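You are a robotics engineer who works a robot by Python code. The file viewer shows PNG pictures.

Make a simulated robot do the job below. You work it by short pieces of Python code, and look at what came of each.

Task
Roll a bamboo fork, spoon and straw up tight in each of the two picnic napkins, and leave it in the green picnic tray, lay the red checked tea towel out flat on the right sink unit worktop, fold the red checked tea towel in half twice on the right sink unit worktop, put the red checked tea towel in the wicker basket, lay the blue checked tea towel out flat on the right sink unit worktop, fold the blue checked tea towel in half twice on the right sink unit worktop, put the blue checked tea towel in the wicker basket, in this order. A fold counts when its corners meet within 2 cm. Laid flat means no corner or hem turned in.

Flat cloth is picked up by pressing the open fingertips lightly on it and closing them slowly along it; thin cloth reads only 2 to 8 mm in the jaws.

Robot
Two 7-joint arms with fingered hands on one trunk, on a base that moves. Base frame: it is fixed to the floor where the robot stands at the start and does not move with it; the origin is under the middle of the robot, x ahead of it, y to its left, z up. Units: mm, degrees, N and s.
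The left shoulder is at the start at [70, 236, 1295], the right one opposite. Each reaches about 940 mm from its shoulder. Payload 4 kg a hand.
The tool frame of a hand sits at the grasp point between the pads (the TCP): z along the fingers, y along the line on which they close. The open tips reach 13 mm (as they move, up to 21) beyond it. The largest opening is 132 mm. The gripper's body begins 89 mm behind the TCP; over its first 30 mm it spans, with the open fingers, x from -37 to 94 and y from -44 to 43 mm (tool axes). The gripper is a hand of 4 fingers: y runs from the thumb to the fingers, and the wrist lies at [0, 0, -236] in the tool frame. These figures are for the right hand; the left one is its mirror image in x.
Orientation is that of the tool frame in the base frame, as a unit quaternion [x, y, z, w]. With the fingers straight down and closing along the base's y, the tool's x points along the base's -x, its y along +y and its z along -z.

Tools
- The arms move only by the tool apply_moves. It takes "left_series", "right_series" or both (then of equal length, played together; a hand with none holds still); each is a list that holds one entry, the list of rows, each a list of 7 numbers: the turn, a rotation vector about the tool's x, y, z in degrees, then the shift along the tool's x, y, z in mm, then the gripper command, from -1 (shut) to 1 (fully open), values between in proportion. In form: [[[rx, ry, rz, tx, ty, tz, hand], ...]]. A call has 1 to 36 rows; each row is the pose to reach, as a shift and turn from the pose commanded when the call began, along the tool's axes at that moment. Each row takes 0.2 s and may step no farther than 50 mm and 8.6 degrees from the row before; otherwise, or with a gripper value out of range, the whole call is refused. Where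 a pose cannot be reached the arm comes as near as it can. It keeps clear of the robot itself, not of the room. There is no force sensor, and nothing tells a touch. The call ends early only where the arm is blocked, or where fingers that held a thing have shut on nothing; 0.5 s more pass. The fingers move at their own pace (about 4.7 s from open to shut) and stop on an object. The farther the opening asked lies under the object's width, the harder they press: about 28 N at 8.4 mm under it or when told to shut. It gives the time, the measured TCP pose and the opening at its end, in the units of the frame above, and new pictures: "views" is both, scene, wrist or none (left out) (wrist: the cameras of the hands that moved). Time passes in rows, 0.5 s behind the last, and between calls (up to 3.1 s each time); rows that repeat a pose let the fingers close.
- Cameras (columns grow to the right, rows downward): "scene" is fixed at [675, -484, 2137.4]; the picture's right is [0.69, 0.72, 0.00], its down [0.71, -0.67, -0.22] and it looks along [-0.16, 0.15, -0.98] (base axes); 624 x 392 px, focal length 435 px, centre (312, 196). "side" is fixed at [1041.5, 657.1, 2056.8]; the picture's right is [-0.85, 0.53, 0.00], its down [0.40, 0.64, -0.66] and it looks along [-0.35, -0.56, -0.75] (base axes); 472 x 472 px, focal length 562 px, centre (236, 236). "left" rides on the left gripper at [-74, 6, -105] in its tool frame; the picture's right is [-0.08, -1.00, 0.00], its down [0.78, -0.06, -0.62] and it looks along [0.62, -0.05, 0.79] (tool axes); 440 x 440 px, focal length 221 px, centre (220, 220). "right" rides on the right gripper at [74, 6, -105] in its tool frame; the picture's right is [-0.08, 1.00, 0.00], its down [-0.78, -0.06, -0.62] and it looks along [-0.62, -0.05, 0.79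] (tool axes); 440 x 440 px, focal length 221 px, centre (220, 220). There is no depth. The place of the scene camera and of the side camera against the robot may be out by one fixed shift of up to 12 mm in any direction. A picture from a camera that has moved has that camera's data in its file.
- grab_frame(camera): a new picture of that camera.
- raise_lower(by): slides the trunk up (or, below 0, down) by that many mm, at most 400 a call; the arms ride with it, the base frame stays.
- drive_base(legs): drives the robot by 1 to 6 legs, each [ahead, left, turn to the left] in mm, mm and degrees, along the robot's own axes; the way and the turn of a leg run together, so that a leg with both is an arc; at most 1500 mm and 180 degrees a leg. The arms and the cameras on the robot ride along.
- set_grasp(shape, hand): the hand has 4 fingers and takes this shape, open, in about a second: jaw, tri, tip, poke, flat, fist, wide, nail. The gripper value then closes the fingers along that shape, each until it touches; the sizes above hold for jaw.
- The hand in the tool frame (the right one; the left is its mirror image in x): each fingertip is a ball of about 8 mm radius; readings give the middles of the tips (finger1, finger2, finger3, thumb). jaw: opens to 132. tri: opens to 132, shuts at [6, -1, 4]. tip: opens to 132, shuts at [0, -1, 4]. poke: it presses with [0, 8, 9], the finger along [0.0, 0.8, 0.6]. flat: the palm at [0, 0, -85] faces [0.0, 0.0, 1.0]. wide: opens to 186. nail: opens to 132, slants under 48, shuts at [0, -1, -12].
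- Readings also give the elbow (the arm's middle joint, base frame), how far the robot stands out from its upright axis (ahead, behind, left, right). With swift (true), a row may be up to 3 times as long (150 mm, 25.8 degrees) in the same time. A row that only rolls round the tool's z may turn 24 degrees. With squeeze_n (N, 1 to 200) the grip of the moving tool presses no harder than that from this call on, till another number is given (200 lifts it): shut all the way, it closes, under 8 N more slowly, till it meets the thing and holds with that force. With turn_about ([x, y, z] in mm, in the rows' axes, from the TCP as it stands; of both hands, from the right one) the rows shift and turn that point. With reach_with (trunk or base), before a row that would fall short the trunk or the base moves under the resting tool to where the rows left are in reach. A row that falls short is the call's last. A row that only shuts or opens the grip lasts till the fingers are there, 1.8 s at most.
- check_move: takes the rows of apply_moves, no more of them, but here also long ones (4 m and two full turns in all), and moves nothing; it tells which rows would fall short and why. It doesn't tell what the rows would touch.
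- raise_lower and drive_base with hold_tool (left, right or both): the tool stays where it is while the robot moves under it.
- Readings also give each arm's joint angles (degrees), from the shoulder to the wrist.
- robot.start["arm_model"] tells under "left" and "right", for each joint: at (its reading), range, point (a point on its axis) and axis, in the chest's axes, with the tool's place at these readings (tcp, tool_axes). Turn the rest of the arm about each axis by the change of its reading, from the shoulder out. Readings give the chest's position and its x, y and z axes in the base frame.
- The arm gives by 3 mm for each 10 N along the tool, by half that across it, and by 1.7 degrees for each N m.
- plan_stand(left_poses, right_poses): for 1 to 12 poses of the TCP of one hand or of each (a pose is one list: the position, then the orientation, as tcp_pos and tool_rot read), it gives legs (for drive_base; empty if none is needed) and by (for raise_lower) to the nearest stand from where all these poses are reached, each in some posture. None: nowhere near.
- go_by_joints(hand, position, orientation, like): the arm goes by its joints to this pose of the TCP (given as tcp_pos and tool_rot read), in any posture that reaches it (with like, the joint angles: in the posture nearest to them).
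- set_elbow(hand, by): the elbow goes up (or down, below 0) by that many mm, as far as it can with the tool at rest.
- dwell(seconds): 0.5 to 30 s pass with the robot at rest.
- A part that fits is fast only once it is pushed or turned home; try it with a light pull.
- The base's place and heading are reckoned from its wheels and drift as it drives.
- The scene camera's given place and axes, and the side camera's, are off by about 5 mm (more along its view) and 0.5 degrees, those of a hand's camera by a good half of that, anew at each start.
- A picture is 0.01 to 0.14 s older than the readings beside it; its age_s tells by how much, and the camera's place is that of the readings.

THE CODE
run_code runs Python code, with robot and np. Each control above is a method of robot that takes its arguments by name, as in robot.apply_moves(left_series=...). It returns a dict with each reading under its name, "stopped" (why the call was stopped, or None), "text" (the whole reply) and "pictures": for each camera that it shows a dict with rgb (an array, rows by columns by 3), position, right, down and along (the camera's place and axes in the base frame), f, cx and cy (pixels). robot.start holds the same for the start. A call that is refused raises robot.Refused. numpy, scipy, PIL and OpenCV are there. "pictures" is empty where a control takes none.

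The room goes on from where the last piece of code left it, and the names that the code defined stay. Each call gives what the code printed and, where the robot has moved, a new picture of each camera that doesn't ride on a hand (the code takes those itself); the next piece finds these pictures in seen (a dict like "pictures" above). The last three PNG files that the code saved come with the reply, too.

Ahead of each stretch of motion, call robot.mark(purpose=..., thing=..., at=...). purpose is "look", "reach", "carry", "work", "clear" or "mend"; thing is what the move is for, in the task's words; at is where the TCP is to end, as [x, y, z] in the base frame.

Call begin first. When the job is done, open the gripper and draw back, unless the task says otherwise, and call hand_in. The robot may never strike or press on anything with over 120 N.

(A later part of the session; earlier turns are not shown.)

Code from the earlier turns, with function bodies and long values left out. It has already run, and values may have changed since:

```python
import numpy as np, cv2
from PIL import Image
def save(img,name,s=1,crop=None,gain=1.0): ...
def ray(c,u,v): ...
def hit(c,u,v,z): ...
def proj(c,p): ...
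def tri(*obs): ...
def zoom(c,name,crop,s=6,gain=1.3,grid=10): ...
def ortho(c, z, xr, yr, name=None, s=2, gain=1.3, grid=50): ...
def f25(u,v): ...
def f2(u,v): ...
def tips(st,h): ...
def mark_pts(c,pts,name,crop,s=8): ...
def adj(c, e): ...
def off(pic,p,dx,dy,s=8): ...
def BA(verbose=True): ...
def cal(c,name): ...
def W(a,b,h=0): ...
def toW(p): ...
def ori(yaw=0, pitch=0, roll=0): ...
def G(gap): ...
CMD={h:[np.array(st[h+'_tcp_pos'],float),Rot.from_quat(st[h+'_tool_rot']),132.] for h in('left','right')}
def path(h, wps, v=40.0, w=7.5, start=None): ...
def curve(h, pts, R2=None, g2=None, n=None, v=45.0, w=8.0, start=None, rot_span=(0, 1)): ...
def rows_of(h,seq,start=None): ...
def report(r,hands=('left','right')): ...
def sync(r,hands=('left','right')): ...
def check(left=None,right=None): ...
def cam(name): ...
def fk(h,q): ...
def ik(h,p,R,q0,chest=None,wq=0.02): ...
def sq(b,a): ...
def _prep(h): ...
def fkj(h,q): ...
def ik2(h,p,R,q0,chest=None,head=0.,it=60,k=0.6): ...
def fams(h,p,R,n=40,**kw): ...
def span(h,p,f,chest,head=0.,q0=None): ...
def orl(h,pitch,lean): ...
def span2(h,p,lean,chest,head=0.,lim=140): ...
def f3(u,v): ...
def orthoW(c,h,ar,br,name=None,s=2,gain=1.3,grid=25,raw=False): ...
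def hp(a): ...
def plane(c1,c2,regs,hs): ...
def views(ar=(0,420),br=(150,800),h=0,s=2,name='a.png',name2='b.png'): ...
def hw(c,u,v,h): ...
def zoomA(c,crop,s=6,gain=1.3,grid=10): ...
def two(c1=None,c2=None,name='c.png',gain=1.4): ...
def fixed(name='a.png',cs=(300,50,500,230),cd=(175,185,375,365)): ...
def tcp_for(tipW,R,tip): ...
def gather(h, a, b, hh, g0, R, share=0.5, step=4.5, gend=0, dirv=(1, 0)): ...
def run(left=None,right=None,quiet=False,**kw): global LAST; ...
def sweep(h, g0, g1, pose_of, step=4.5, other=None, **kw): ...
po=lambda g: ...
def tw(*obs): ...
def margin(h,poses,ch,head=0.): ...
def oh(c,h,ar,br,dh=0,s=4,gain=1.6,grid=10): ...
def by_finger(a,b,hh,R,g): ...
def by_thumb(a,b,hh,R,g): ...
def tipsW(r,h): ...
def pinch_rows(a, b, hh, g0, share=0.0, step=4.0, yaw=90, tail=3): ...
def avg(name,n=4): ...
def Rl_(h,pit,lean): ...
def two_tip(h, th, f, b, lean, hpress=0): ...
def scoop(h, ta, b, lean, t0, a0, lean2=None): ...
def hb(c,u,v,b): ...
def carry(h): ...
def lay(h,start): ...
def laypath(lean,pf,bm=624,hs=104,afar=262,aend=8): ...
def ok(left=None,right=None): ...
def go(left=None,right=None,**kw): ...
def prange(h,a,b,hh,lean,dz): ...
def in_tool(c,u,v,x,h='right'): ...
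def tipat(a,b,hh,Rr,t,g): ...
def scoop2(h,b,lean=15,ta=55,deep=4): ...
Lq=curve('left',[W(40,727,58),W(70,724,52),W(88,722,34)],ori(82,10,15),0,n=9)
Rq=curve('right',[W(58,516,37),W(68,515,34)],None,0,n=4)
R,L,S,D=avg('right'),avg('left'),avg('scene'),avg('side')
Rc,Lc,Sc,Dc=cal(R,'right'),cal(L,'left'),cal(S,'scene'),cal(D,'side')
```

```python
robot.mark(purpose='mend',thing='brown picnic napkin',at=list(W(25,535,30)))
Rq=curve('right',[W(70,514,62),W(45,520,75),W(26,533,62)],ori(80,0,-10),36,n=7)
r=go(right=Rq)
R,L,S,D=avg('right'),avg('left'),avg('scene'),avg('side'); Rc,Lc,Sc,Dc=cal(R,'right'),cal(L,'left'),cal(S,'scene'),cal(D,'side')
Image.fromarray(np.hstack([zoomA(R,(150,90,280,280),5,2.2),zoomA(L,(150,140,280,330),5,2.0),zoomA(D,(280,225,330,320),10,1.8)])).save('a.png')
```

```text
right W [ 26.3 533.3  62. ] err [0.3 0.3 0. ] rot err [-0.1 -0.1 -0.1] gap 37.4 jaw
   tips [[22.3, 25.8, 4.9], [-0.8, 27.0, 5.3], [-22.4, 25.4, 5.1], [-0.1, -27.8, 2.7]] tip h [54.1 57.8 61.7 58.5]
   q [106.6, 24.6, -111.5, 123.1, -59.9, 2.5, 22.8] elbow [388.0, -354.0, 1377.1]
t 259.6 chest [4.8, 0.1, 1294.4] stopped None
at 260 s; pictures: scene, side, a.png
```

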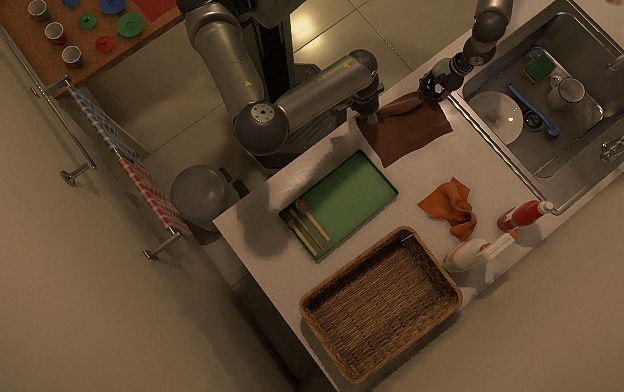

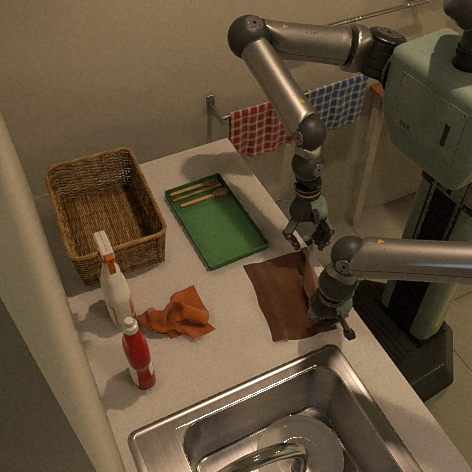

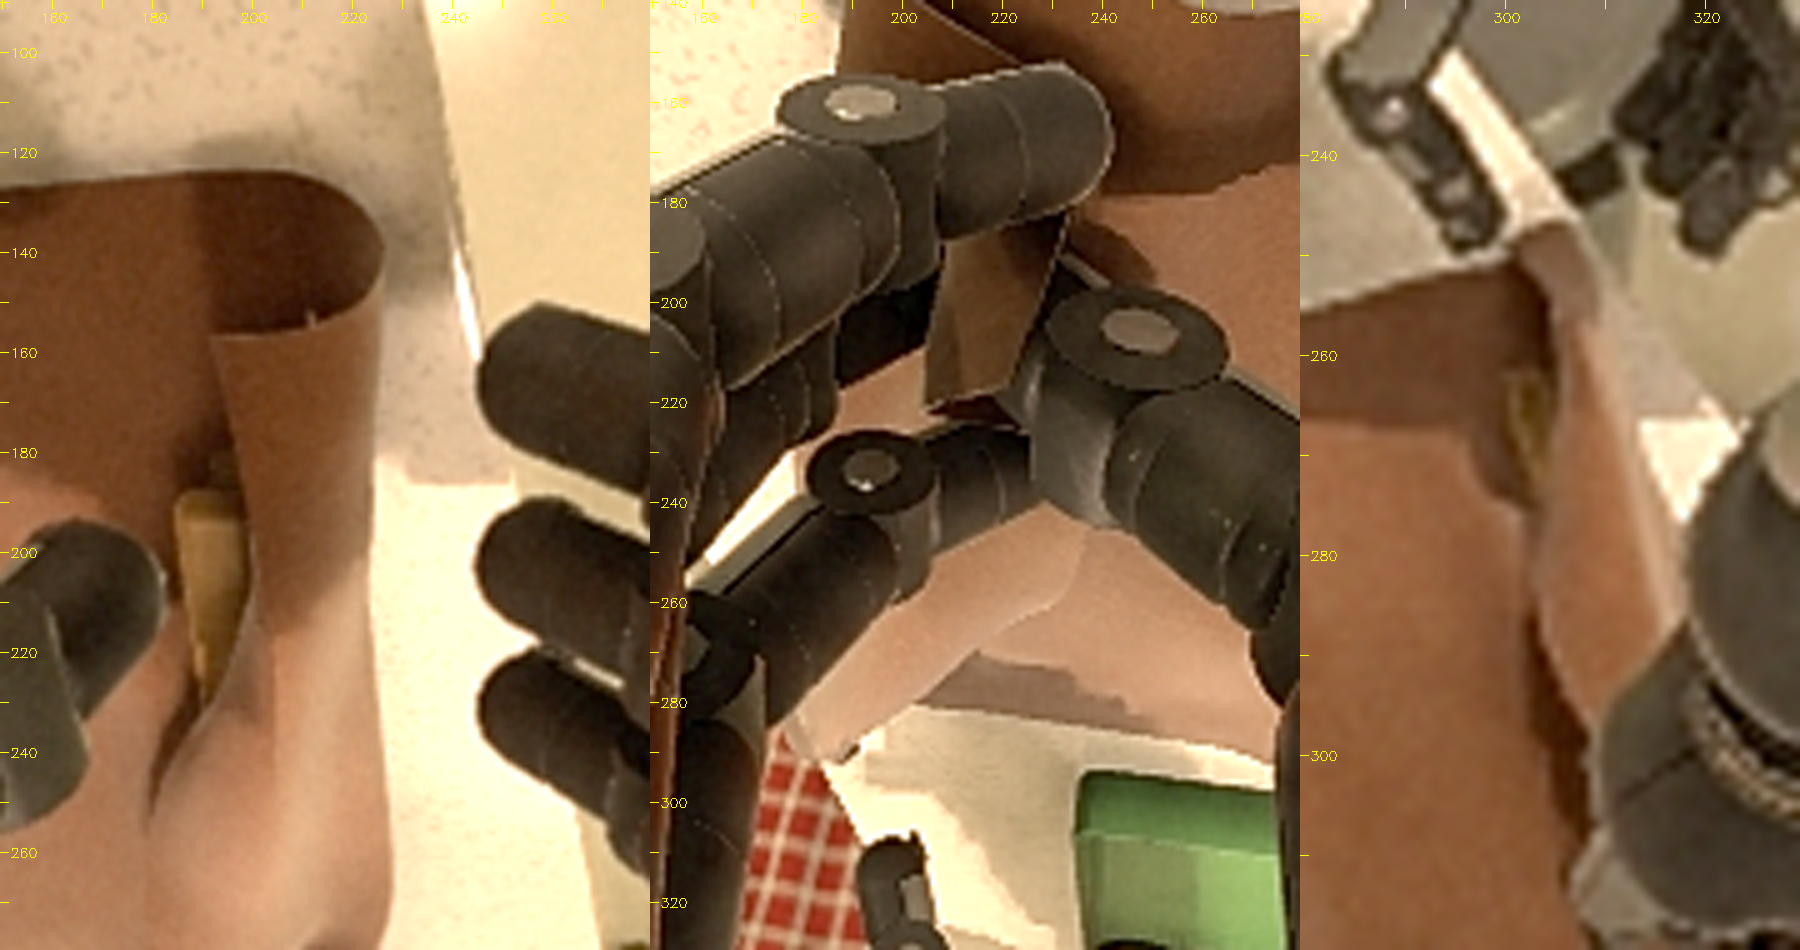

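```python
print('corner',tw((Rc,192,157),(Lc,189,291)),tw((Rc,192,157),(Dc,301,250)))
print([hw(Rc,192,157,h) for h in(15,20,25,30)])
print('fold',[hw(Rc,226,140,h) for h in(10,15,20)],'base',hw(Rc,190,124,4.5),hw(Rc,150,127,4.5))
print('hem',[hw(Rc,u,v,h) for u,v,h in((198,190,24),(200,205,24),(196,225,22),(180,255,20))])
print('fork',hw(Rc,191,188,20),hw(Rc,193,180,10))
```

```text
corner (array([ 35., 521.,  24.]), [3.2, 3.2]) (array([ 36., 522.,  22.]), [2.5, 2.5])
[array([ 40.4, 525.1,  15. ]), array([ 39.1, 522.2,  20. ]), array([ 37.8, 519.3,  25. ]), array([ 36.6, 516.4,  30. ])]
fold [array([ 14.3, 521.8,  10. ]), array([ 14. , 519.1,  15. ]), array([ 13.6, 516.4,  20. ])] base [ 35.6 506.7   4.5] [ 62.5 501.3   4.5]
hem [array([ 43.4, 548.1,  24. ]), array([ 47. , 563.7,  24. ]), array([ 59.1, 588.6,  22. ]), array([ 92.8, 633. ,  20. ])]
fork [ 49.2 547.8  20. ] [ 48.  548.1  10. ]
at 260 s; pictures: none, as the robot has not moved
```

```python
Rt=ori(82,35,-8)
def tpos(a): return 533-(a-27)*0.14
p1=by_thumb(66,tpos(66),24,Rt,22)
s=curve('right',[W(48,530,60),p1[0]],Rt,22,n=7,rot_span=(0,.9))
s+=[by_thumb(a,tpos(a),hh,Rt,22) for a,hh in((63,16),(57,14),(48,14),(39,14),(31,14),(28,14))]
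s+=[by_thumb(28,533,14.5,Rt,g) for g in(16,10,5,0,0,0)]
robot.mark(purpose='reach',thing='brown picnic napkin',at=list(s[-1][0]))
r=go(right=s,squeeze_n=10); print(tipsW(r,'right'))
R,L=two()
S,D=fixed(cs=(330,40,480,190),cd=(230,220,380,370))
```

```text
right W [ 22.7 534.2  23.4] err [ 0.4  0.3 -0.2] rot err [0.  0.1 0.2] gap 0.0 jaw
   tips [[22.8, 3.1, 4.9], [-0.2, 8.2, 7.3], [-23.2, 1.6, 5.2], [-0.8, -11.1, 4.9]] tip h [20.5 22.3 20.8 13. ]
   q [96.4, 16.9, -116.6, 90.5, -62.9, 41.5, 0.8] elbow [409.9, -310.1, 1319.0]
t 263.8 chest [5.2, 0.5, 1295.0] stopped None
[[ 13.  512.9  20.5]
 [ 12.  536.5  22.3]
 [ 23.  557.8  20.8]
 [ 28.9 534.1  13. ]]
at 265 s; pictures: scene, side, c.png, a.png
```

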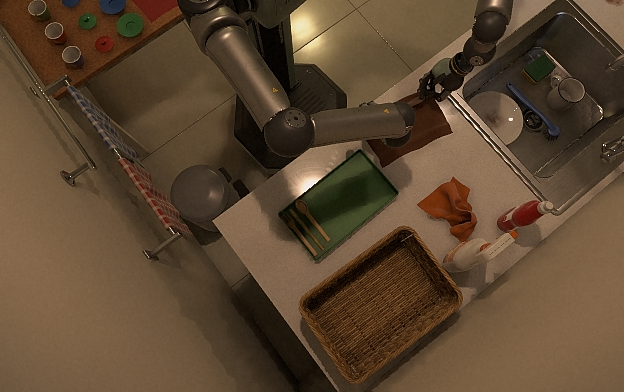

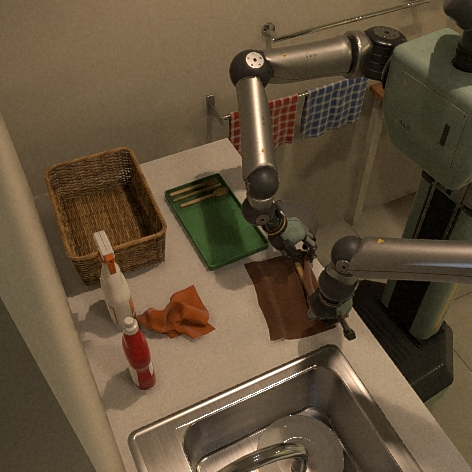

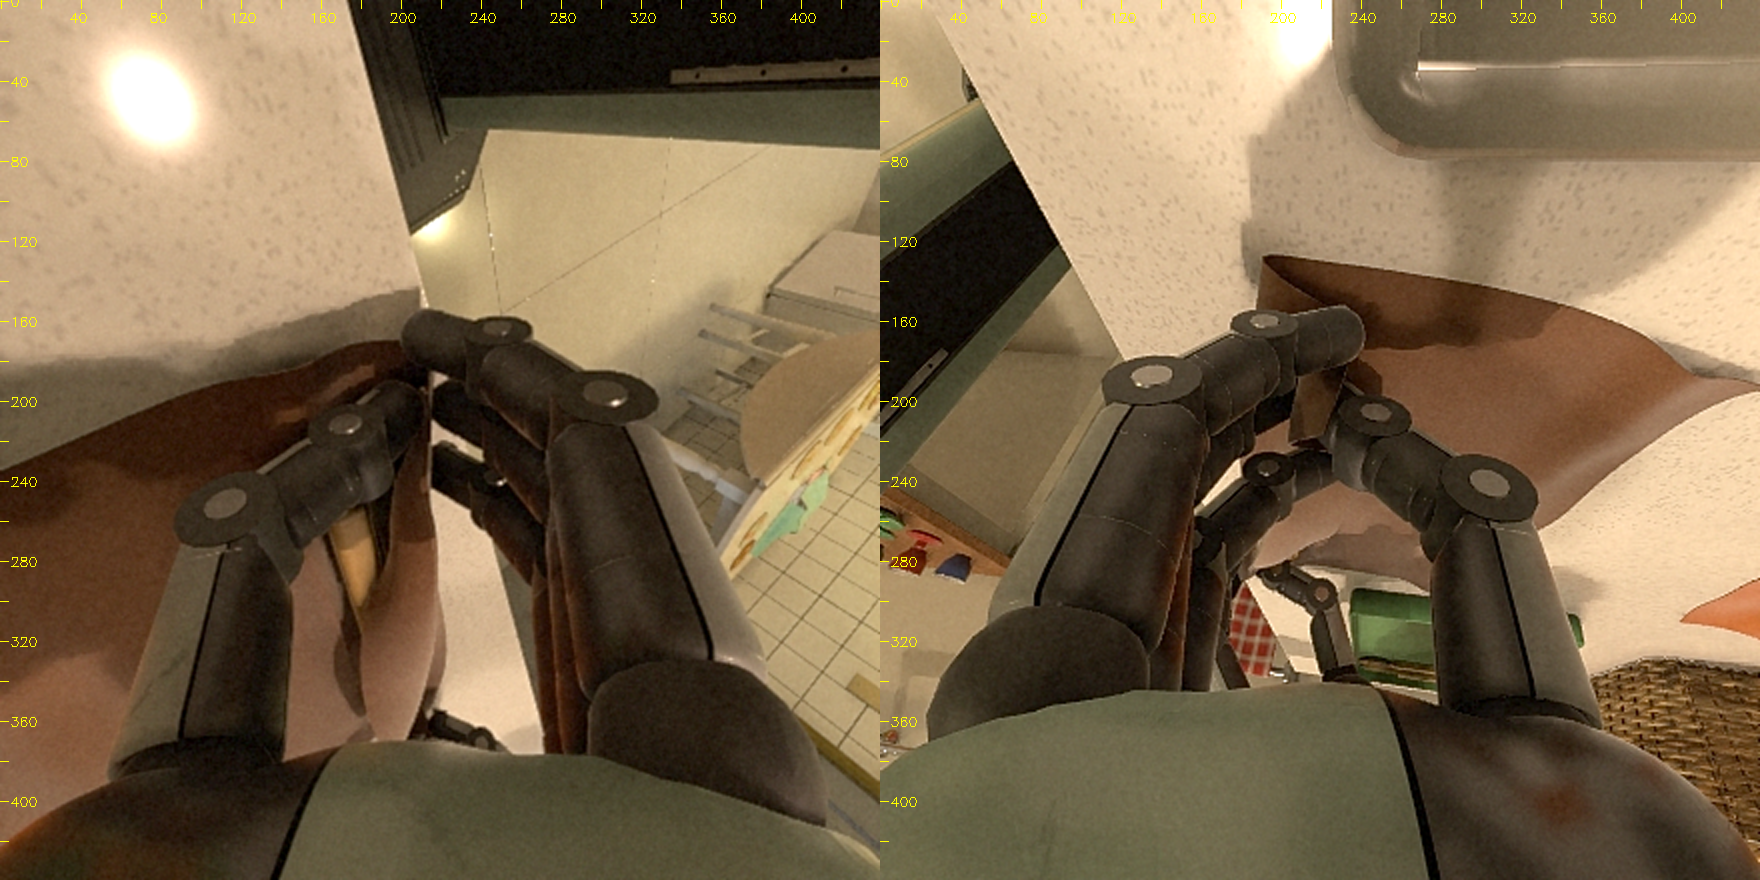

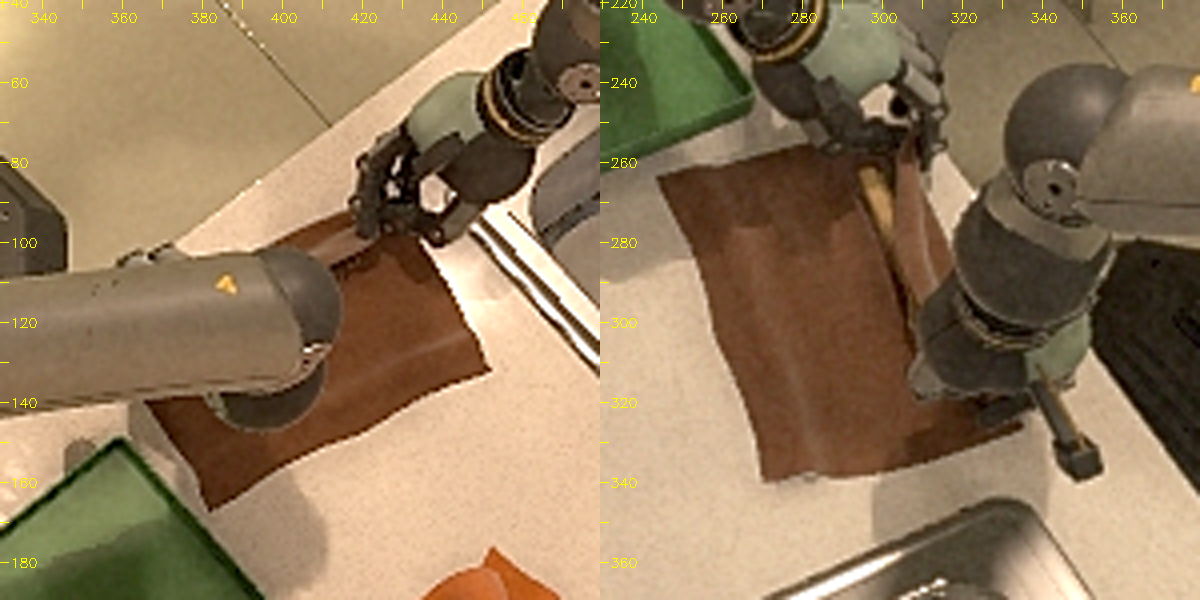

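```python
robot.mark(purpose='work',thing='brown picnic napkin',at=list(W(74,526,36)))
Rq=curve('right',[W(26,533,48),W(55,529,54),W(74,526,38)],ori(82,15,-12),0,n=8)
r=go(right=Rq)
R,L=two()
S,D=fixed(cs=(330,40,480,190),cd=(230,220,380,370))
```

```text
right W [ 73.9 526.3  37.8] err [-0.1  0.3 -0.2] rot err [-0.3  0.1 -0.1] gap 0.0 jaw
   tips [[23.6, -0.7, 3.0], [0.6, 9.3, 7.9], [-23.3, -4.2, 2.7], [0.4, -7.9, 3.5]] tip h [31.  32.9 37.8 32.2]
   q [102.0, 24.5, -115.2, 102.1, -57.4, 22.7, 4.3] elbow [393.1, -353.9, 1349.9]
t 267.3 chest [5.2, 0.3, 1295.0] stopped None
at 268 s; pictures: scene, side, c.png, a.png
```

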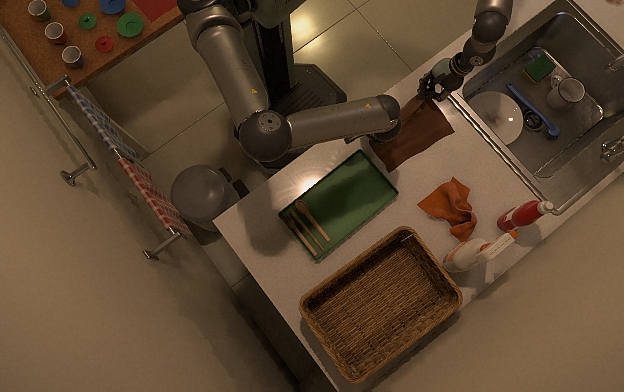

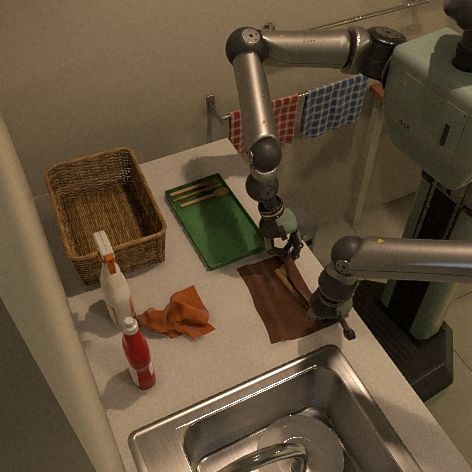

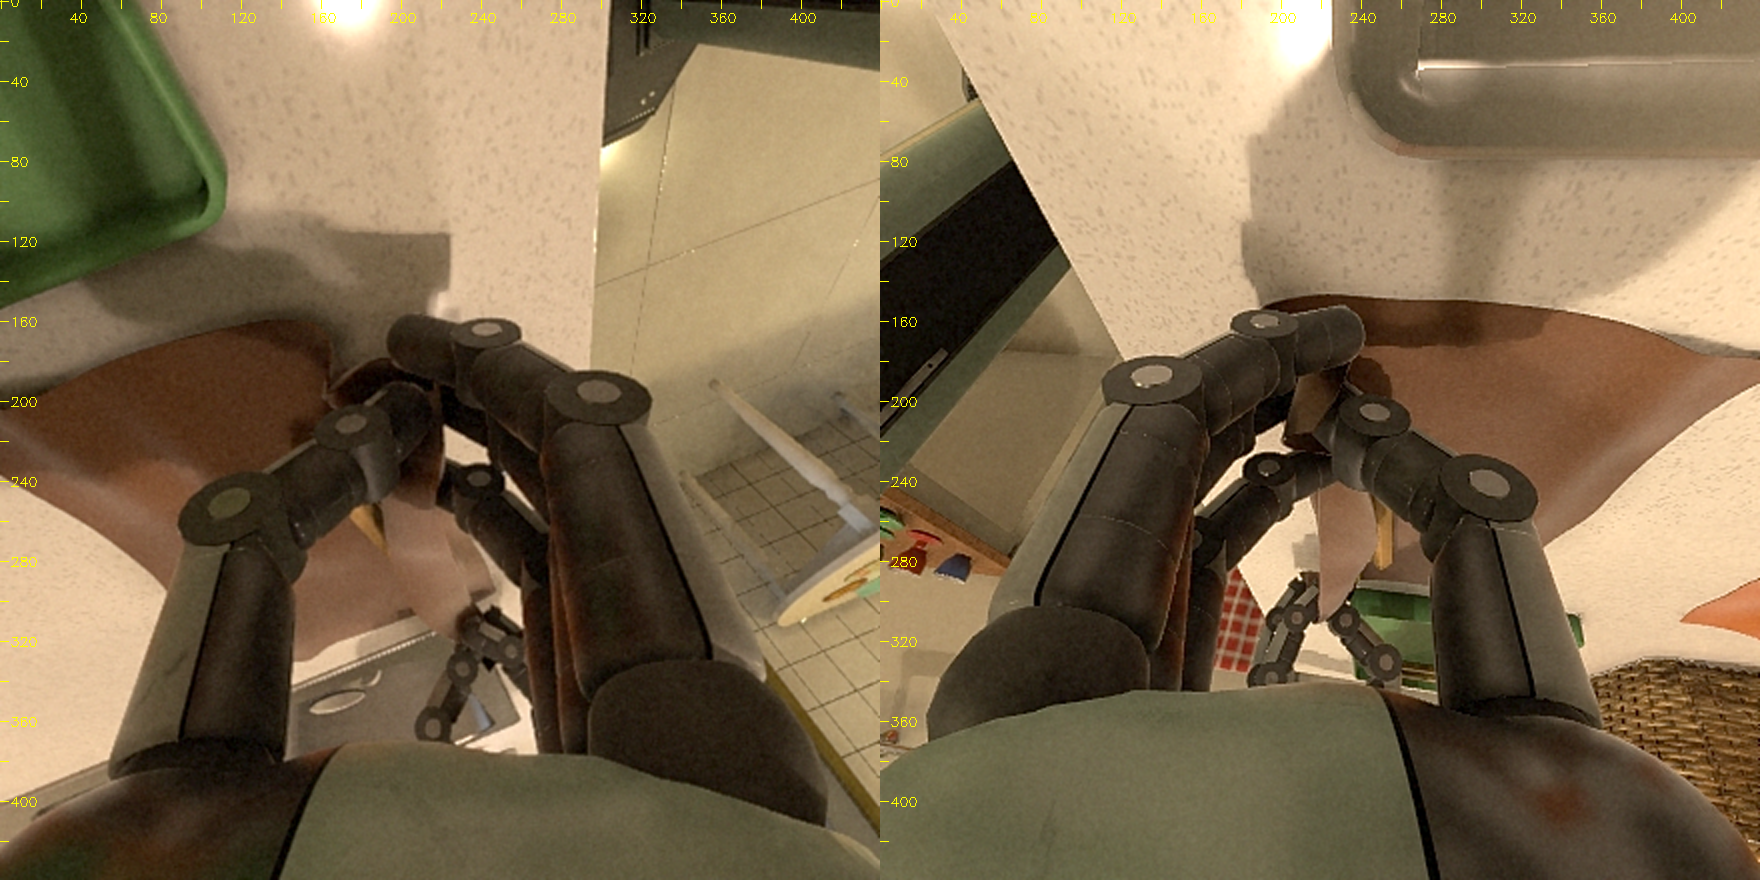

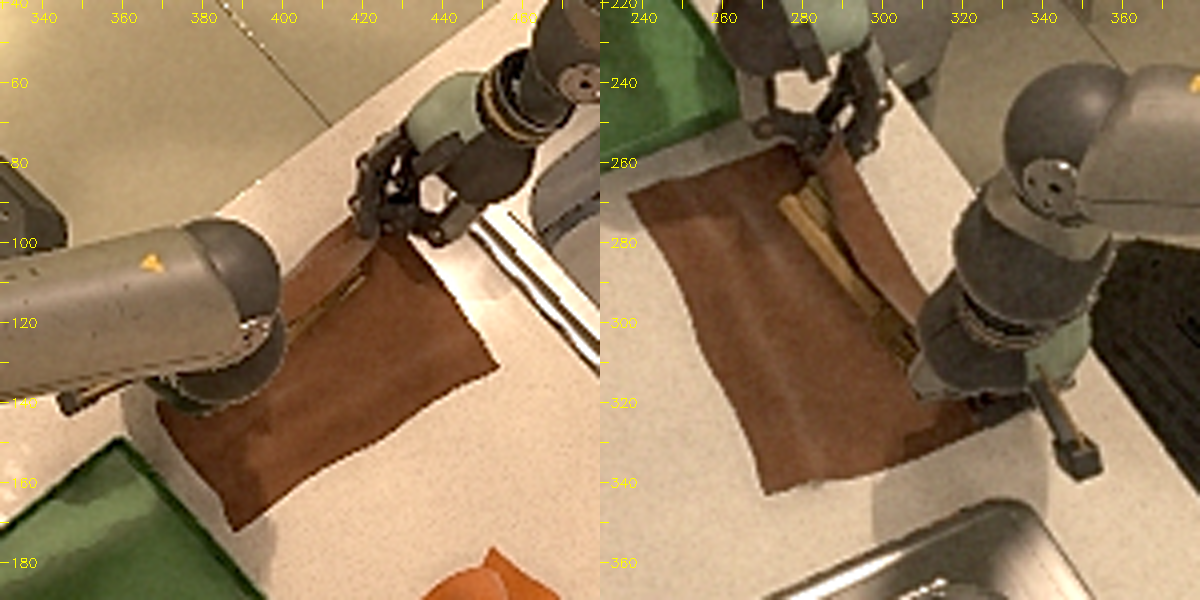

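```python
R,L,S,D=avg('right'),avg('left'),avg('scene'),avg('side'); Rc,Lc,Sc,Dc=cal(R,'right'),cal(L,'left'),cal(S,'scene'),cal(D,'side')
Image.fromarray(np.hstack([zoomA(R,(130,140,260,330),5,2.6),zoomA(L,(170,135,300,325),5,2.0),zoomA(D,(262,235,325,330),10,1.8)])).save('a.png')
Image.fromarray(np.hstack([np.array(orthoW(c,hh,(-40,250),(470,780),None,s=2.8,gain=1.5,grid=20)) for c,hh in((Sc,10),(Dc,10))])).save('b.png')
```

```text
at 268 s; pictures: a.png, b.png
```

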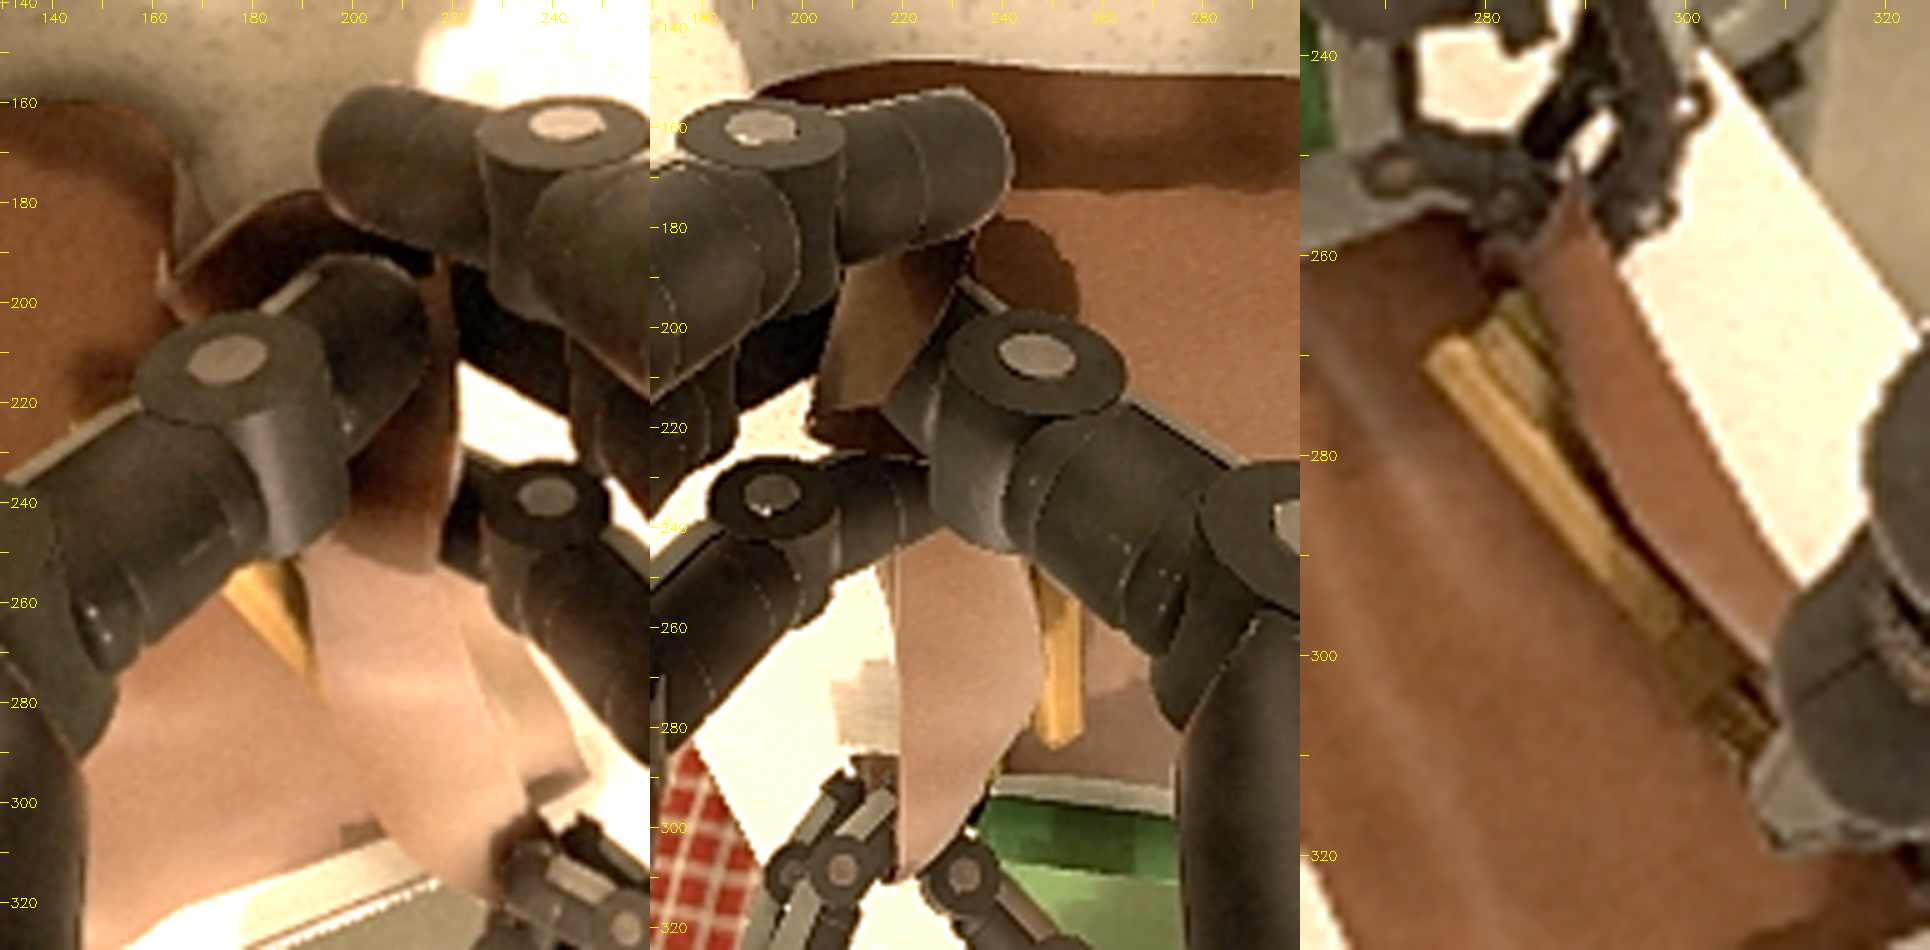

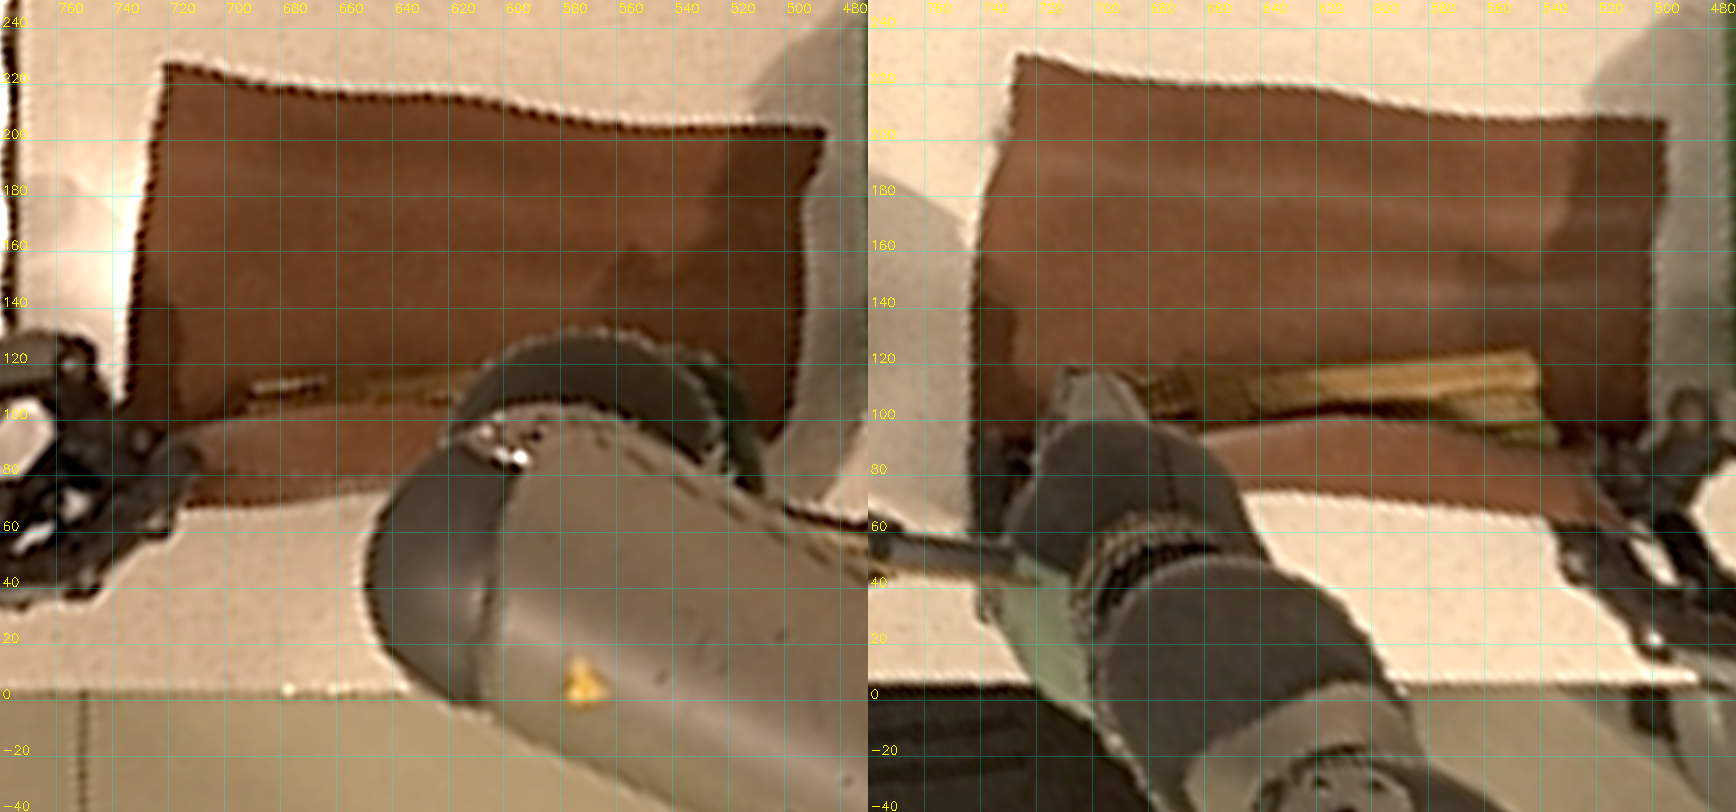

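```python
robot.mark(purpose='mend',thing='brown picnic napkin',at=list(W(15,528,30)))
p,Rr,g=CMD['left']; f=toW(np.array(p)+Rr.apply([0,8,5])); print(f)
Lq=[by_finger(f[0]+da,f[1]-0.1*da,f[2]+dh,Rr,g) for da,dh,g in[(6,0,0),(13,-1,0),(18,-2,6),(20,-2,12),(22,-2,18),(24,-1,24),(27,3,30),(30,14,34),(30,32,36)]]
Lq+=curve('left',[W(135,690,85),W(125,640,75)],ori(88,22,14),36,n=5,start=Lq[-1])
Rq=curve('right',[W(50,528,40),W(14,531,32)],ori(84,0,-20),0,n=8)
Rq=[CMD['right']]*5+Rq
r=go(left=Lq,right=Rq)
R,L=two()
S,D=fixed(cs=(330,40,480,190),cd=(230,220,380,370))
```

```text
[ 79.30951497 721.78135191  30.33562244]
left W [125.4 640.3  74.3] err [ 0.4  0.3 -0.7] rot err [-0.1  0.1 -0. ] gap 35.4 jaw
   tips [[-23.0, 25.5, 5.2], [0.0, 26.2, 5.5], [23.6, 26.2, 5.0], [-0.3, -27.6, 3.5]] tip h [73.6 79.  85.1 60.9]
   q [101.8, 15.8, -115.2, 75.6, -72.5, 42.2, -35.7] elbow [407.0, 302.9, 1352.0]
right W [ 14.4 531.3  31.4] err [ 0.4  0.3 -0.6] rot err [-0.1  0.  -0.1] gap 0.0 jaw
   tips [[23.6, -0.7, 3.0], [0.6, 9.3, 7.9], [-22.8, -5.5, 3.3], [0.4, -7.9, 3.5]] tip h [20.5 24.1 35.8 27.7]
   q [100.1, 33.6, -114.1, 127.2, -50.2, -6.4, 10.8] elbow [372.9, -404.0, 1335.9]
t 271.6 chest [5.2, -0.5, 1294.7] stopped None
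at 272 s; pictures: scene, side, c.png, a.png
```

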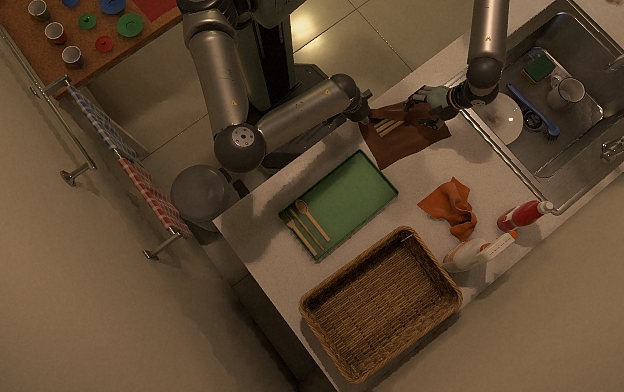

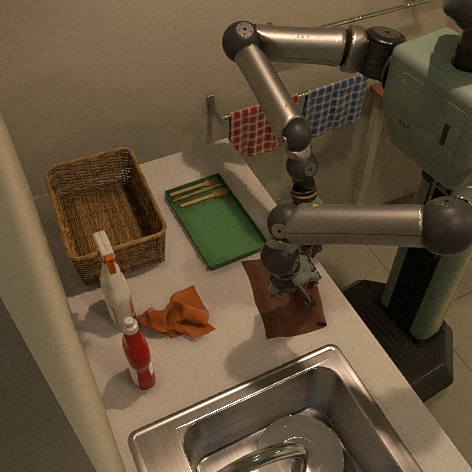

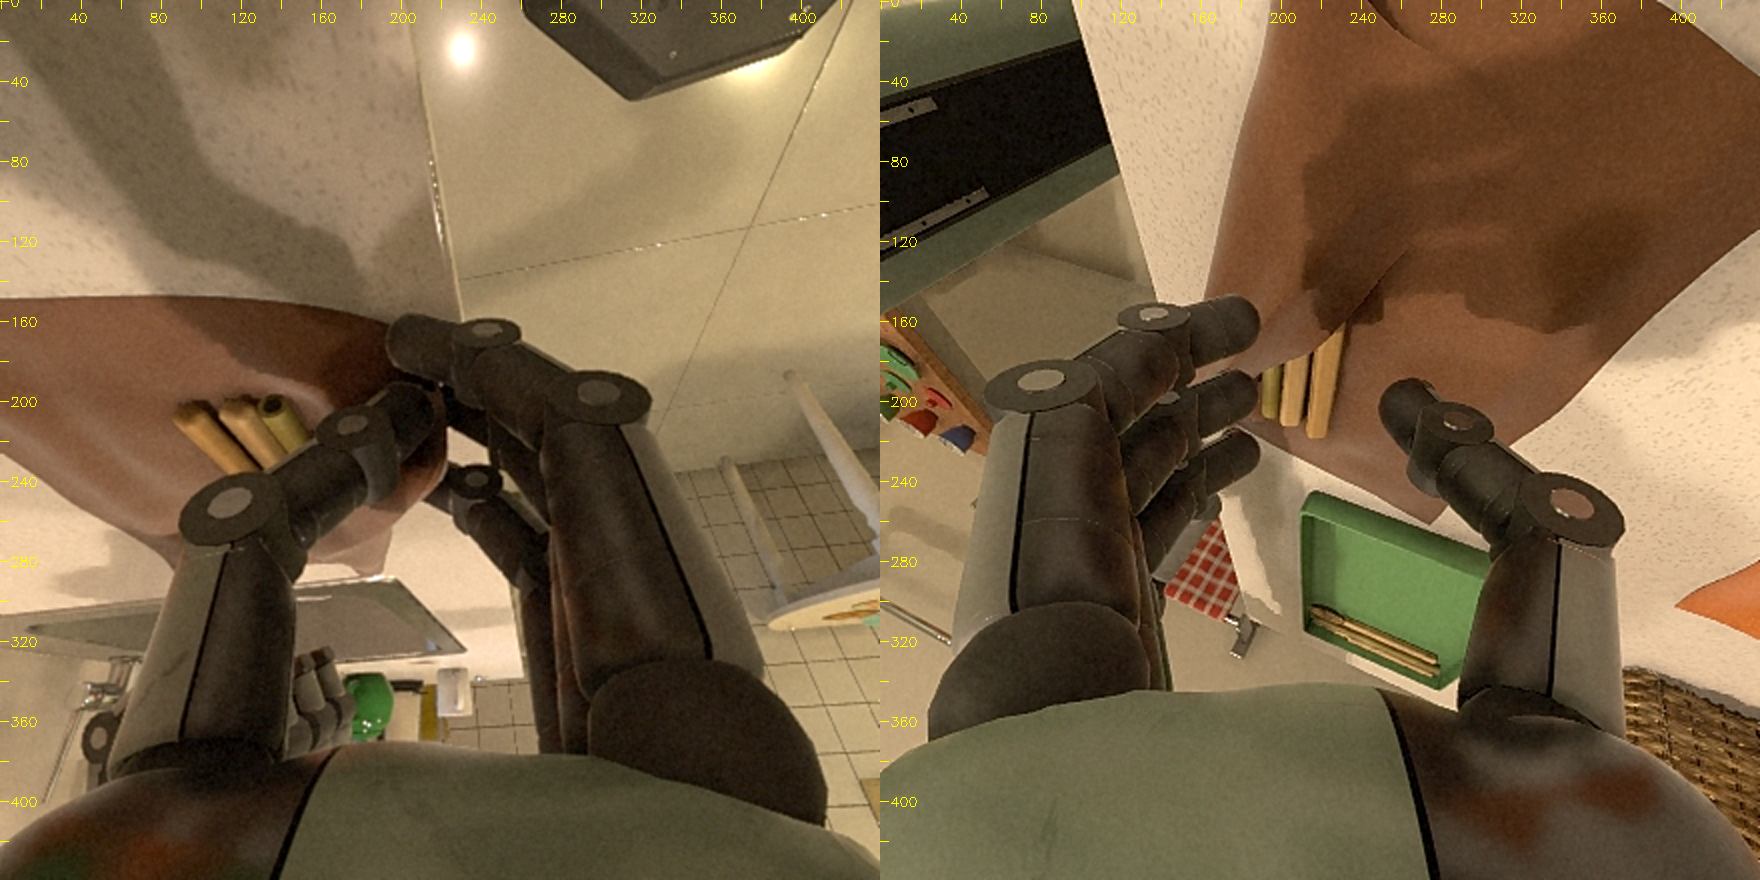

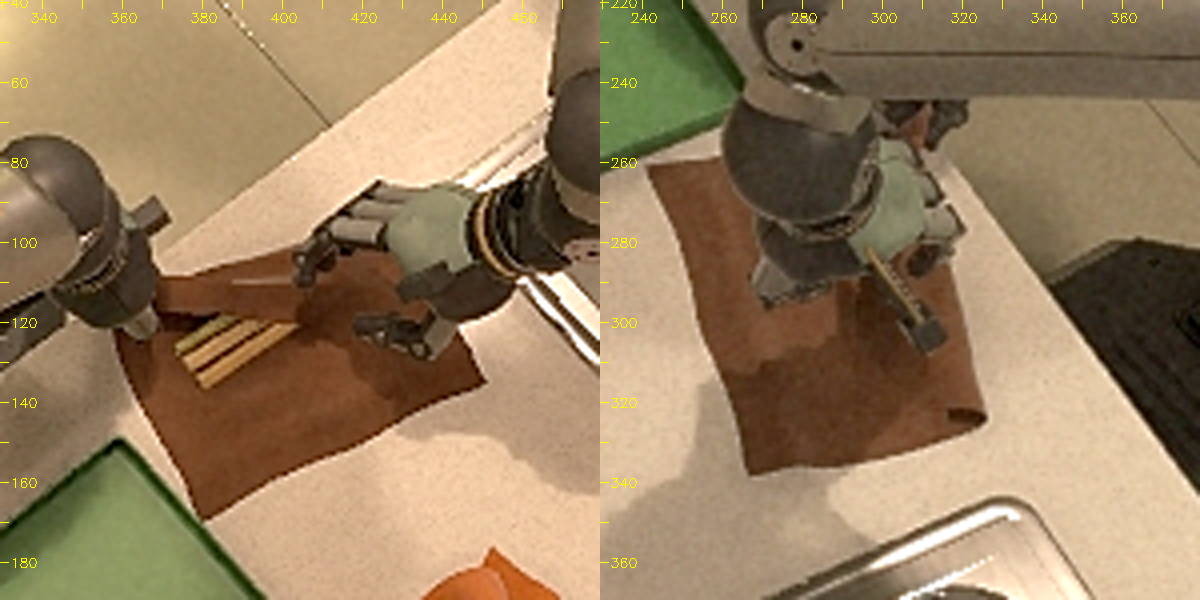

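```python
R,L,S,D=avg('right'),avg('left'),avg('scene'),avg('side'); Rc,Lc,Sc,Dc=cal(R,'right'),cal(L,'left'),cal(S,'scene'),cal(D,'side')
Image.fromarray(np.hstack([np.array(orthoW(c,hh,(-20,250),(460,770),None,s=2.8,gain=1.6,grid=20)) for c,hh in((Sc,6),(Lc,4))])).save('b.png')
```

```text
at 272 s; pictures: b.png
```

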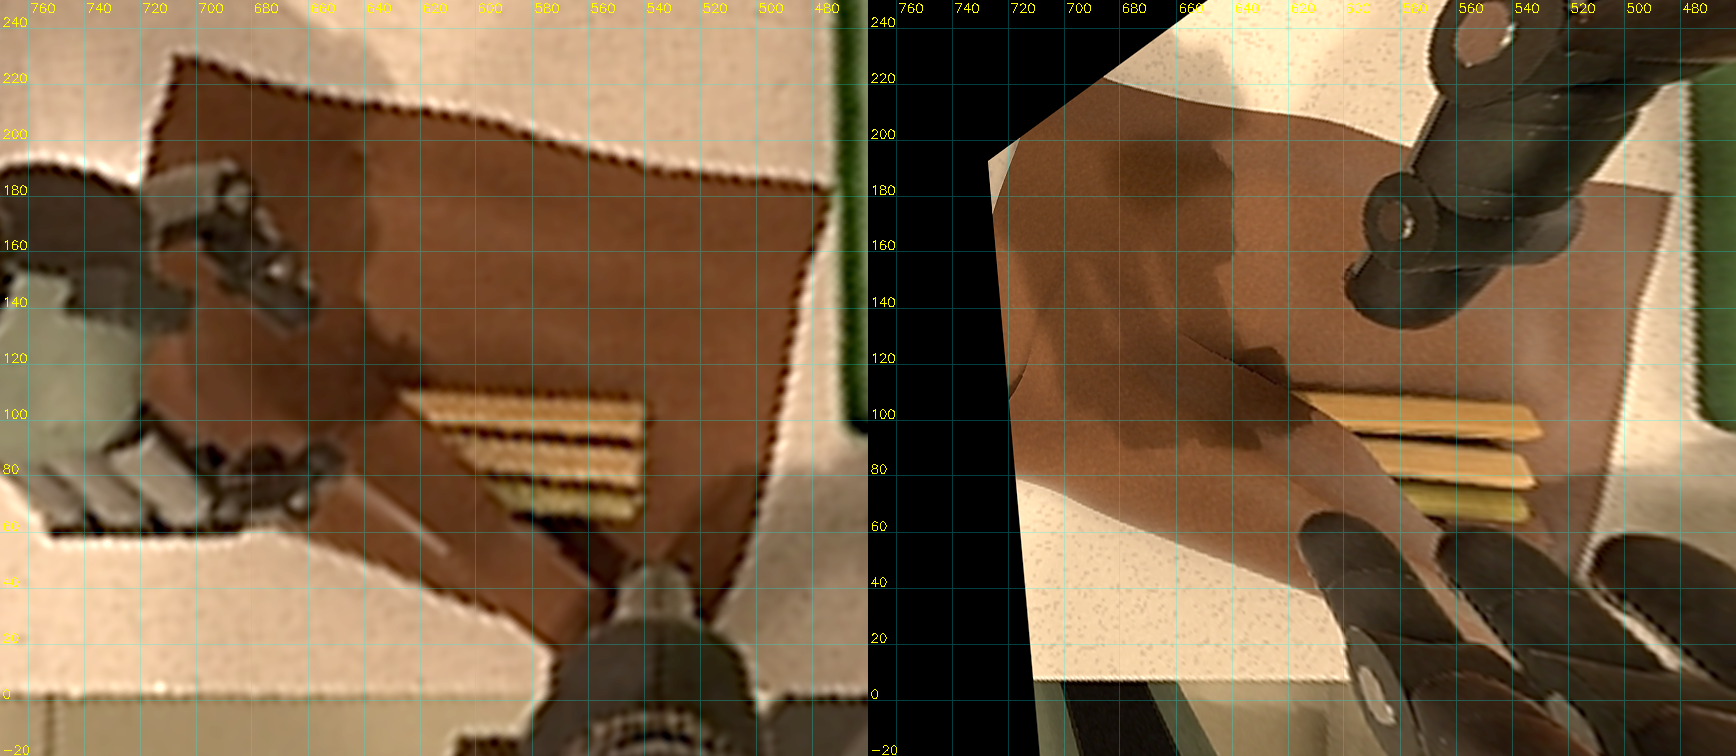

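```python
robot.mark(purpose='work',thing='brown picnic napkin',at=list(W(96,522,32)))
Rq=curve('right',[W(14,530,62),W(45,526,82),W(85,523,62),W(96,522,34)],ori(87,25,-12),0,n=11,rot_span=(0,.6))
Lq=curve('left',[W(110,660,75)],ori(88,8,14),44,n=11)
r=go(left=Lq,right=Rq)
R,L=two()
S,D=fixed(cs=(330,40,480,190),cd=(230,220,380,370))
```

```text
left W [110.5 659.9  75.2] err [ 0.5 -0.1  0.2] rot err [-0.2  0.1  0. ] gap 43.1 jaw
   tips [[-23.1, 30.1, 4.9], [0.2, 29.2, 4.8], [23.1, 29.7, 4.9], [0.8, -32.4, 4.3]] tip h [68.8 74.6 80.2 66.9]
   q [104.0, 29.2, -111.3, 98.0, -64.6, 23.4, -26.1] elbow [380.9, 379.1, 1361.1]
right W [ 96.3 522.7  33.7] err [ 0.3  0.7 -0.3] rot err [0.1 0.1 0.1] gap 0.0 jaw
   tips [[23.6, -0.7, 3.0], [-0.2, 10.1, 7.9], [-22.8, -5.5, 3.3], [0.3, -6.8, 3.7]] tip h [26.9 31.1 32.1 27.4]
   q [100.5, 19.5, -118.7, 87.3, -59.3, 37.7, -8.3] elbow [404.0, -325.9, 1341.2]
t 274.8 chest [5.5, 0.3, 1294.8] stopped None
at 276 s; pictures: scene, side, c.png, a.png
```

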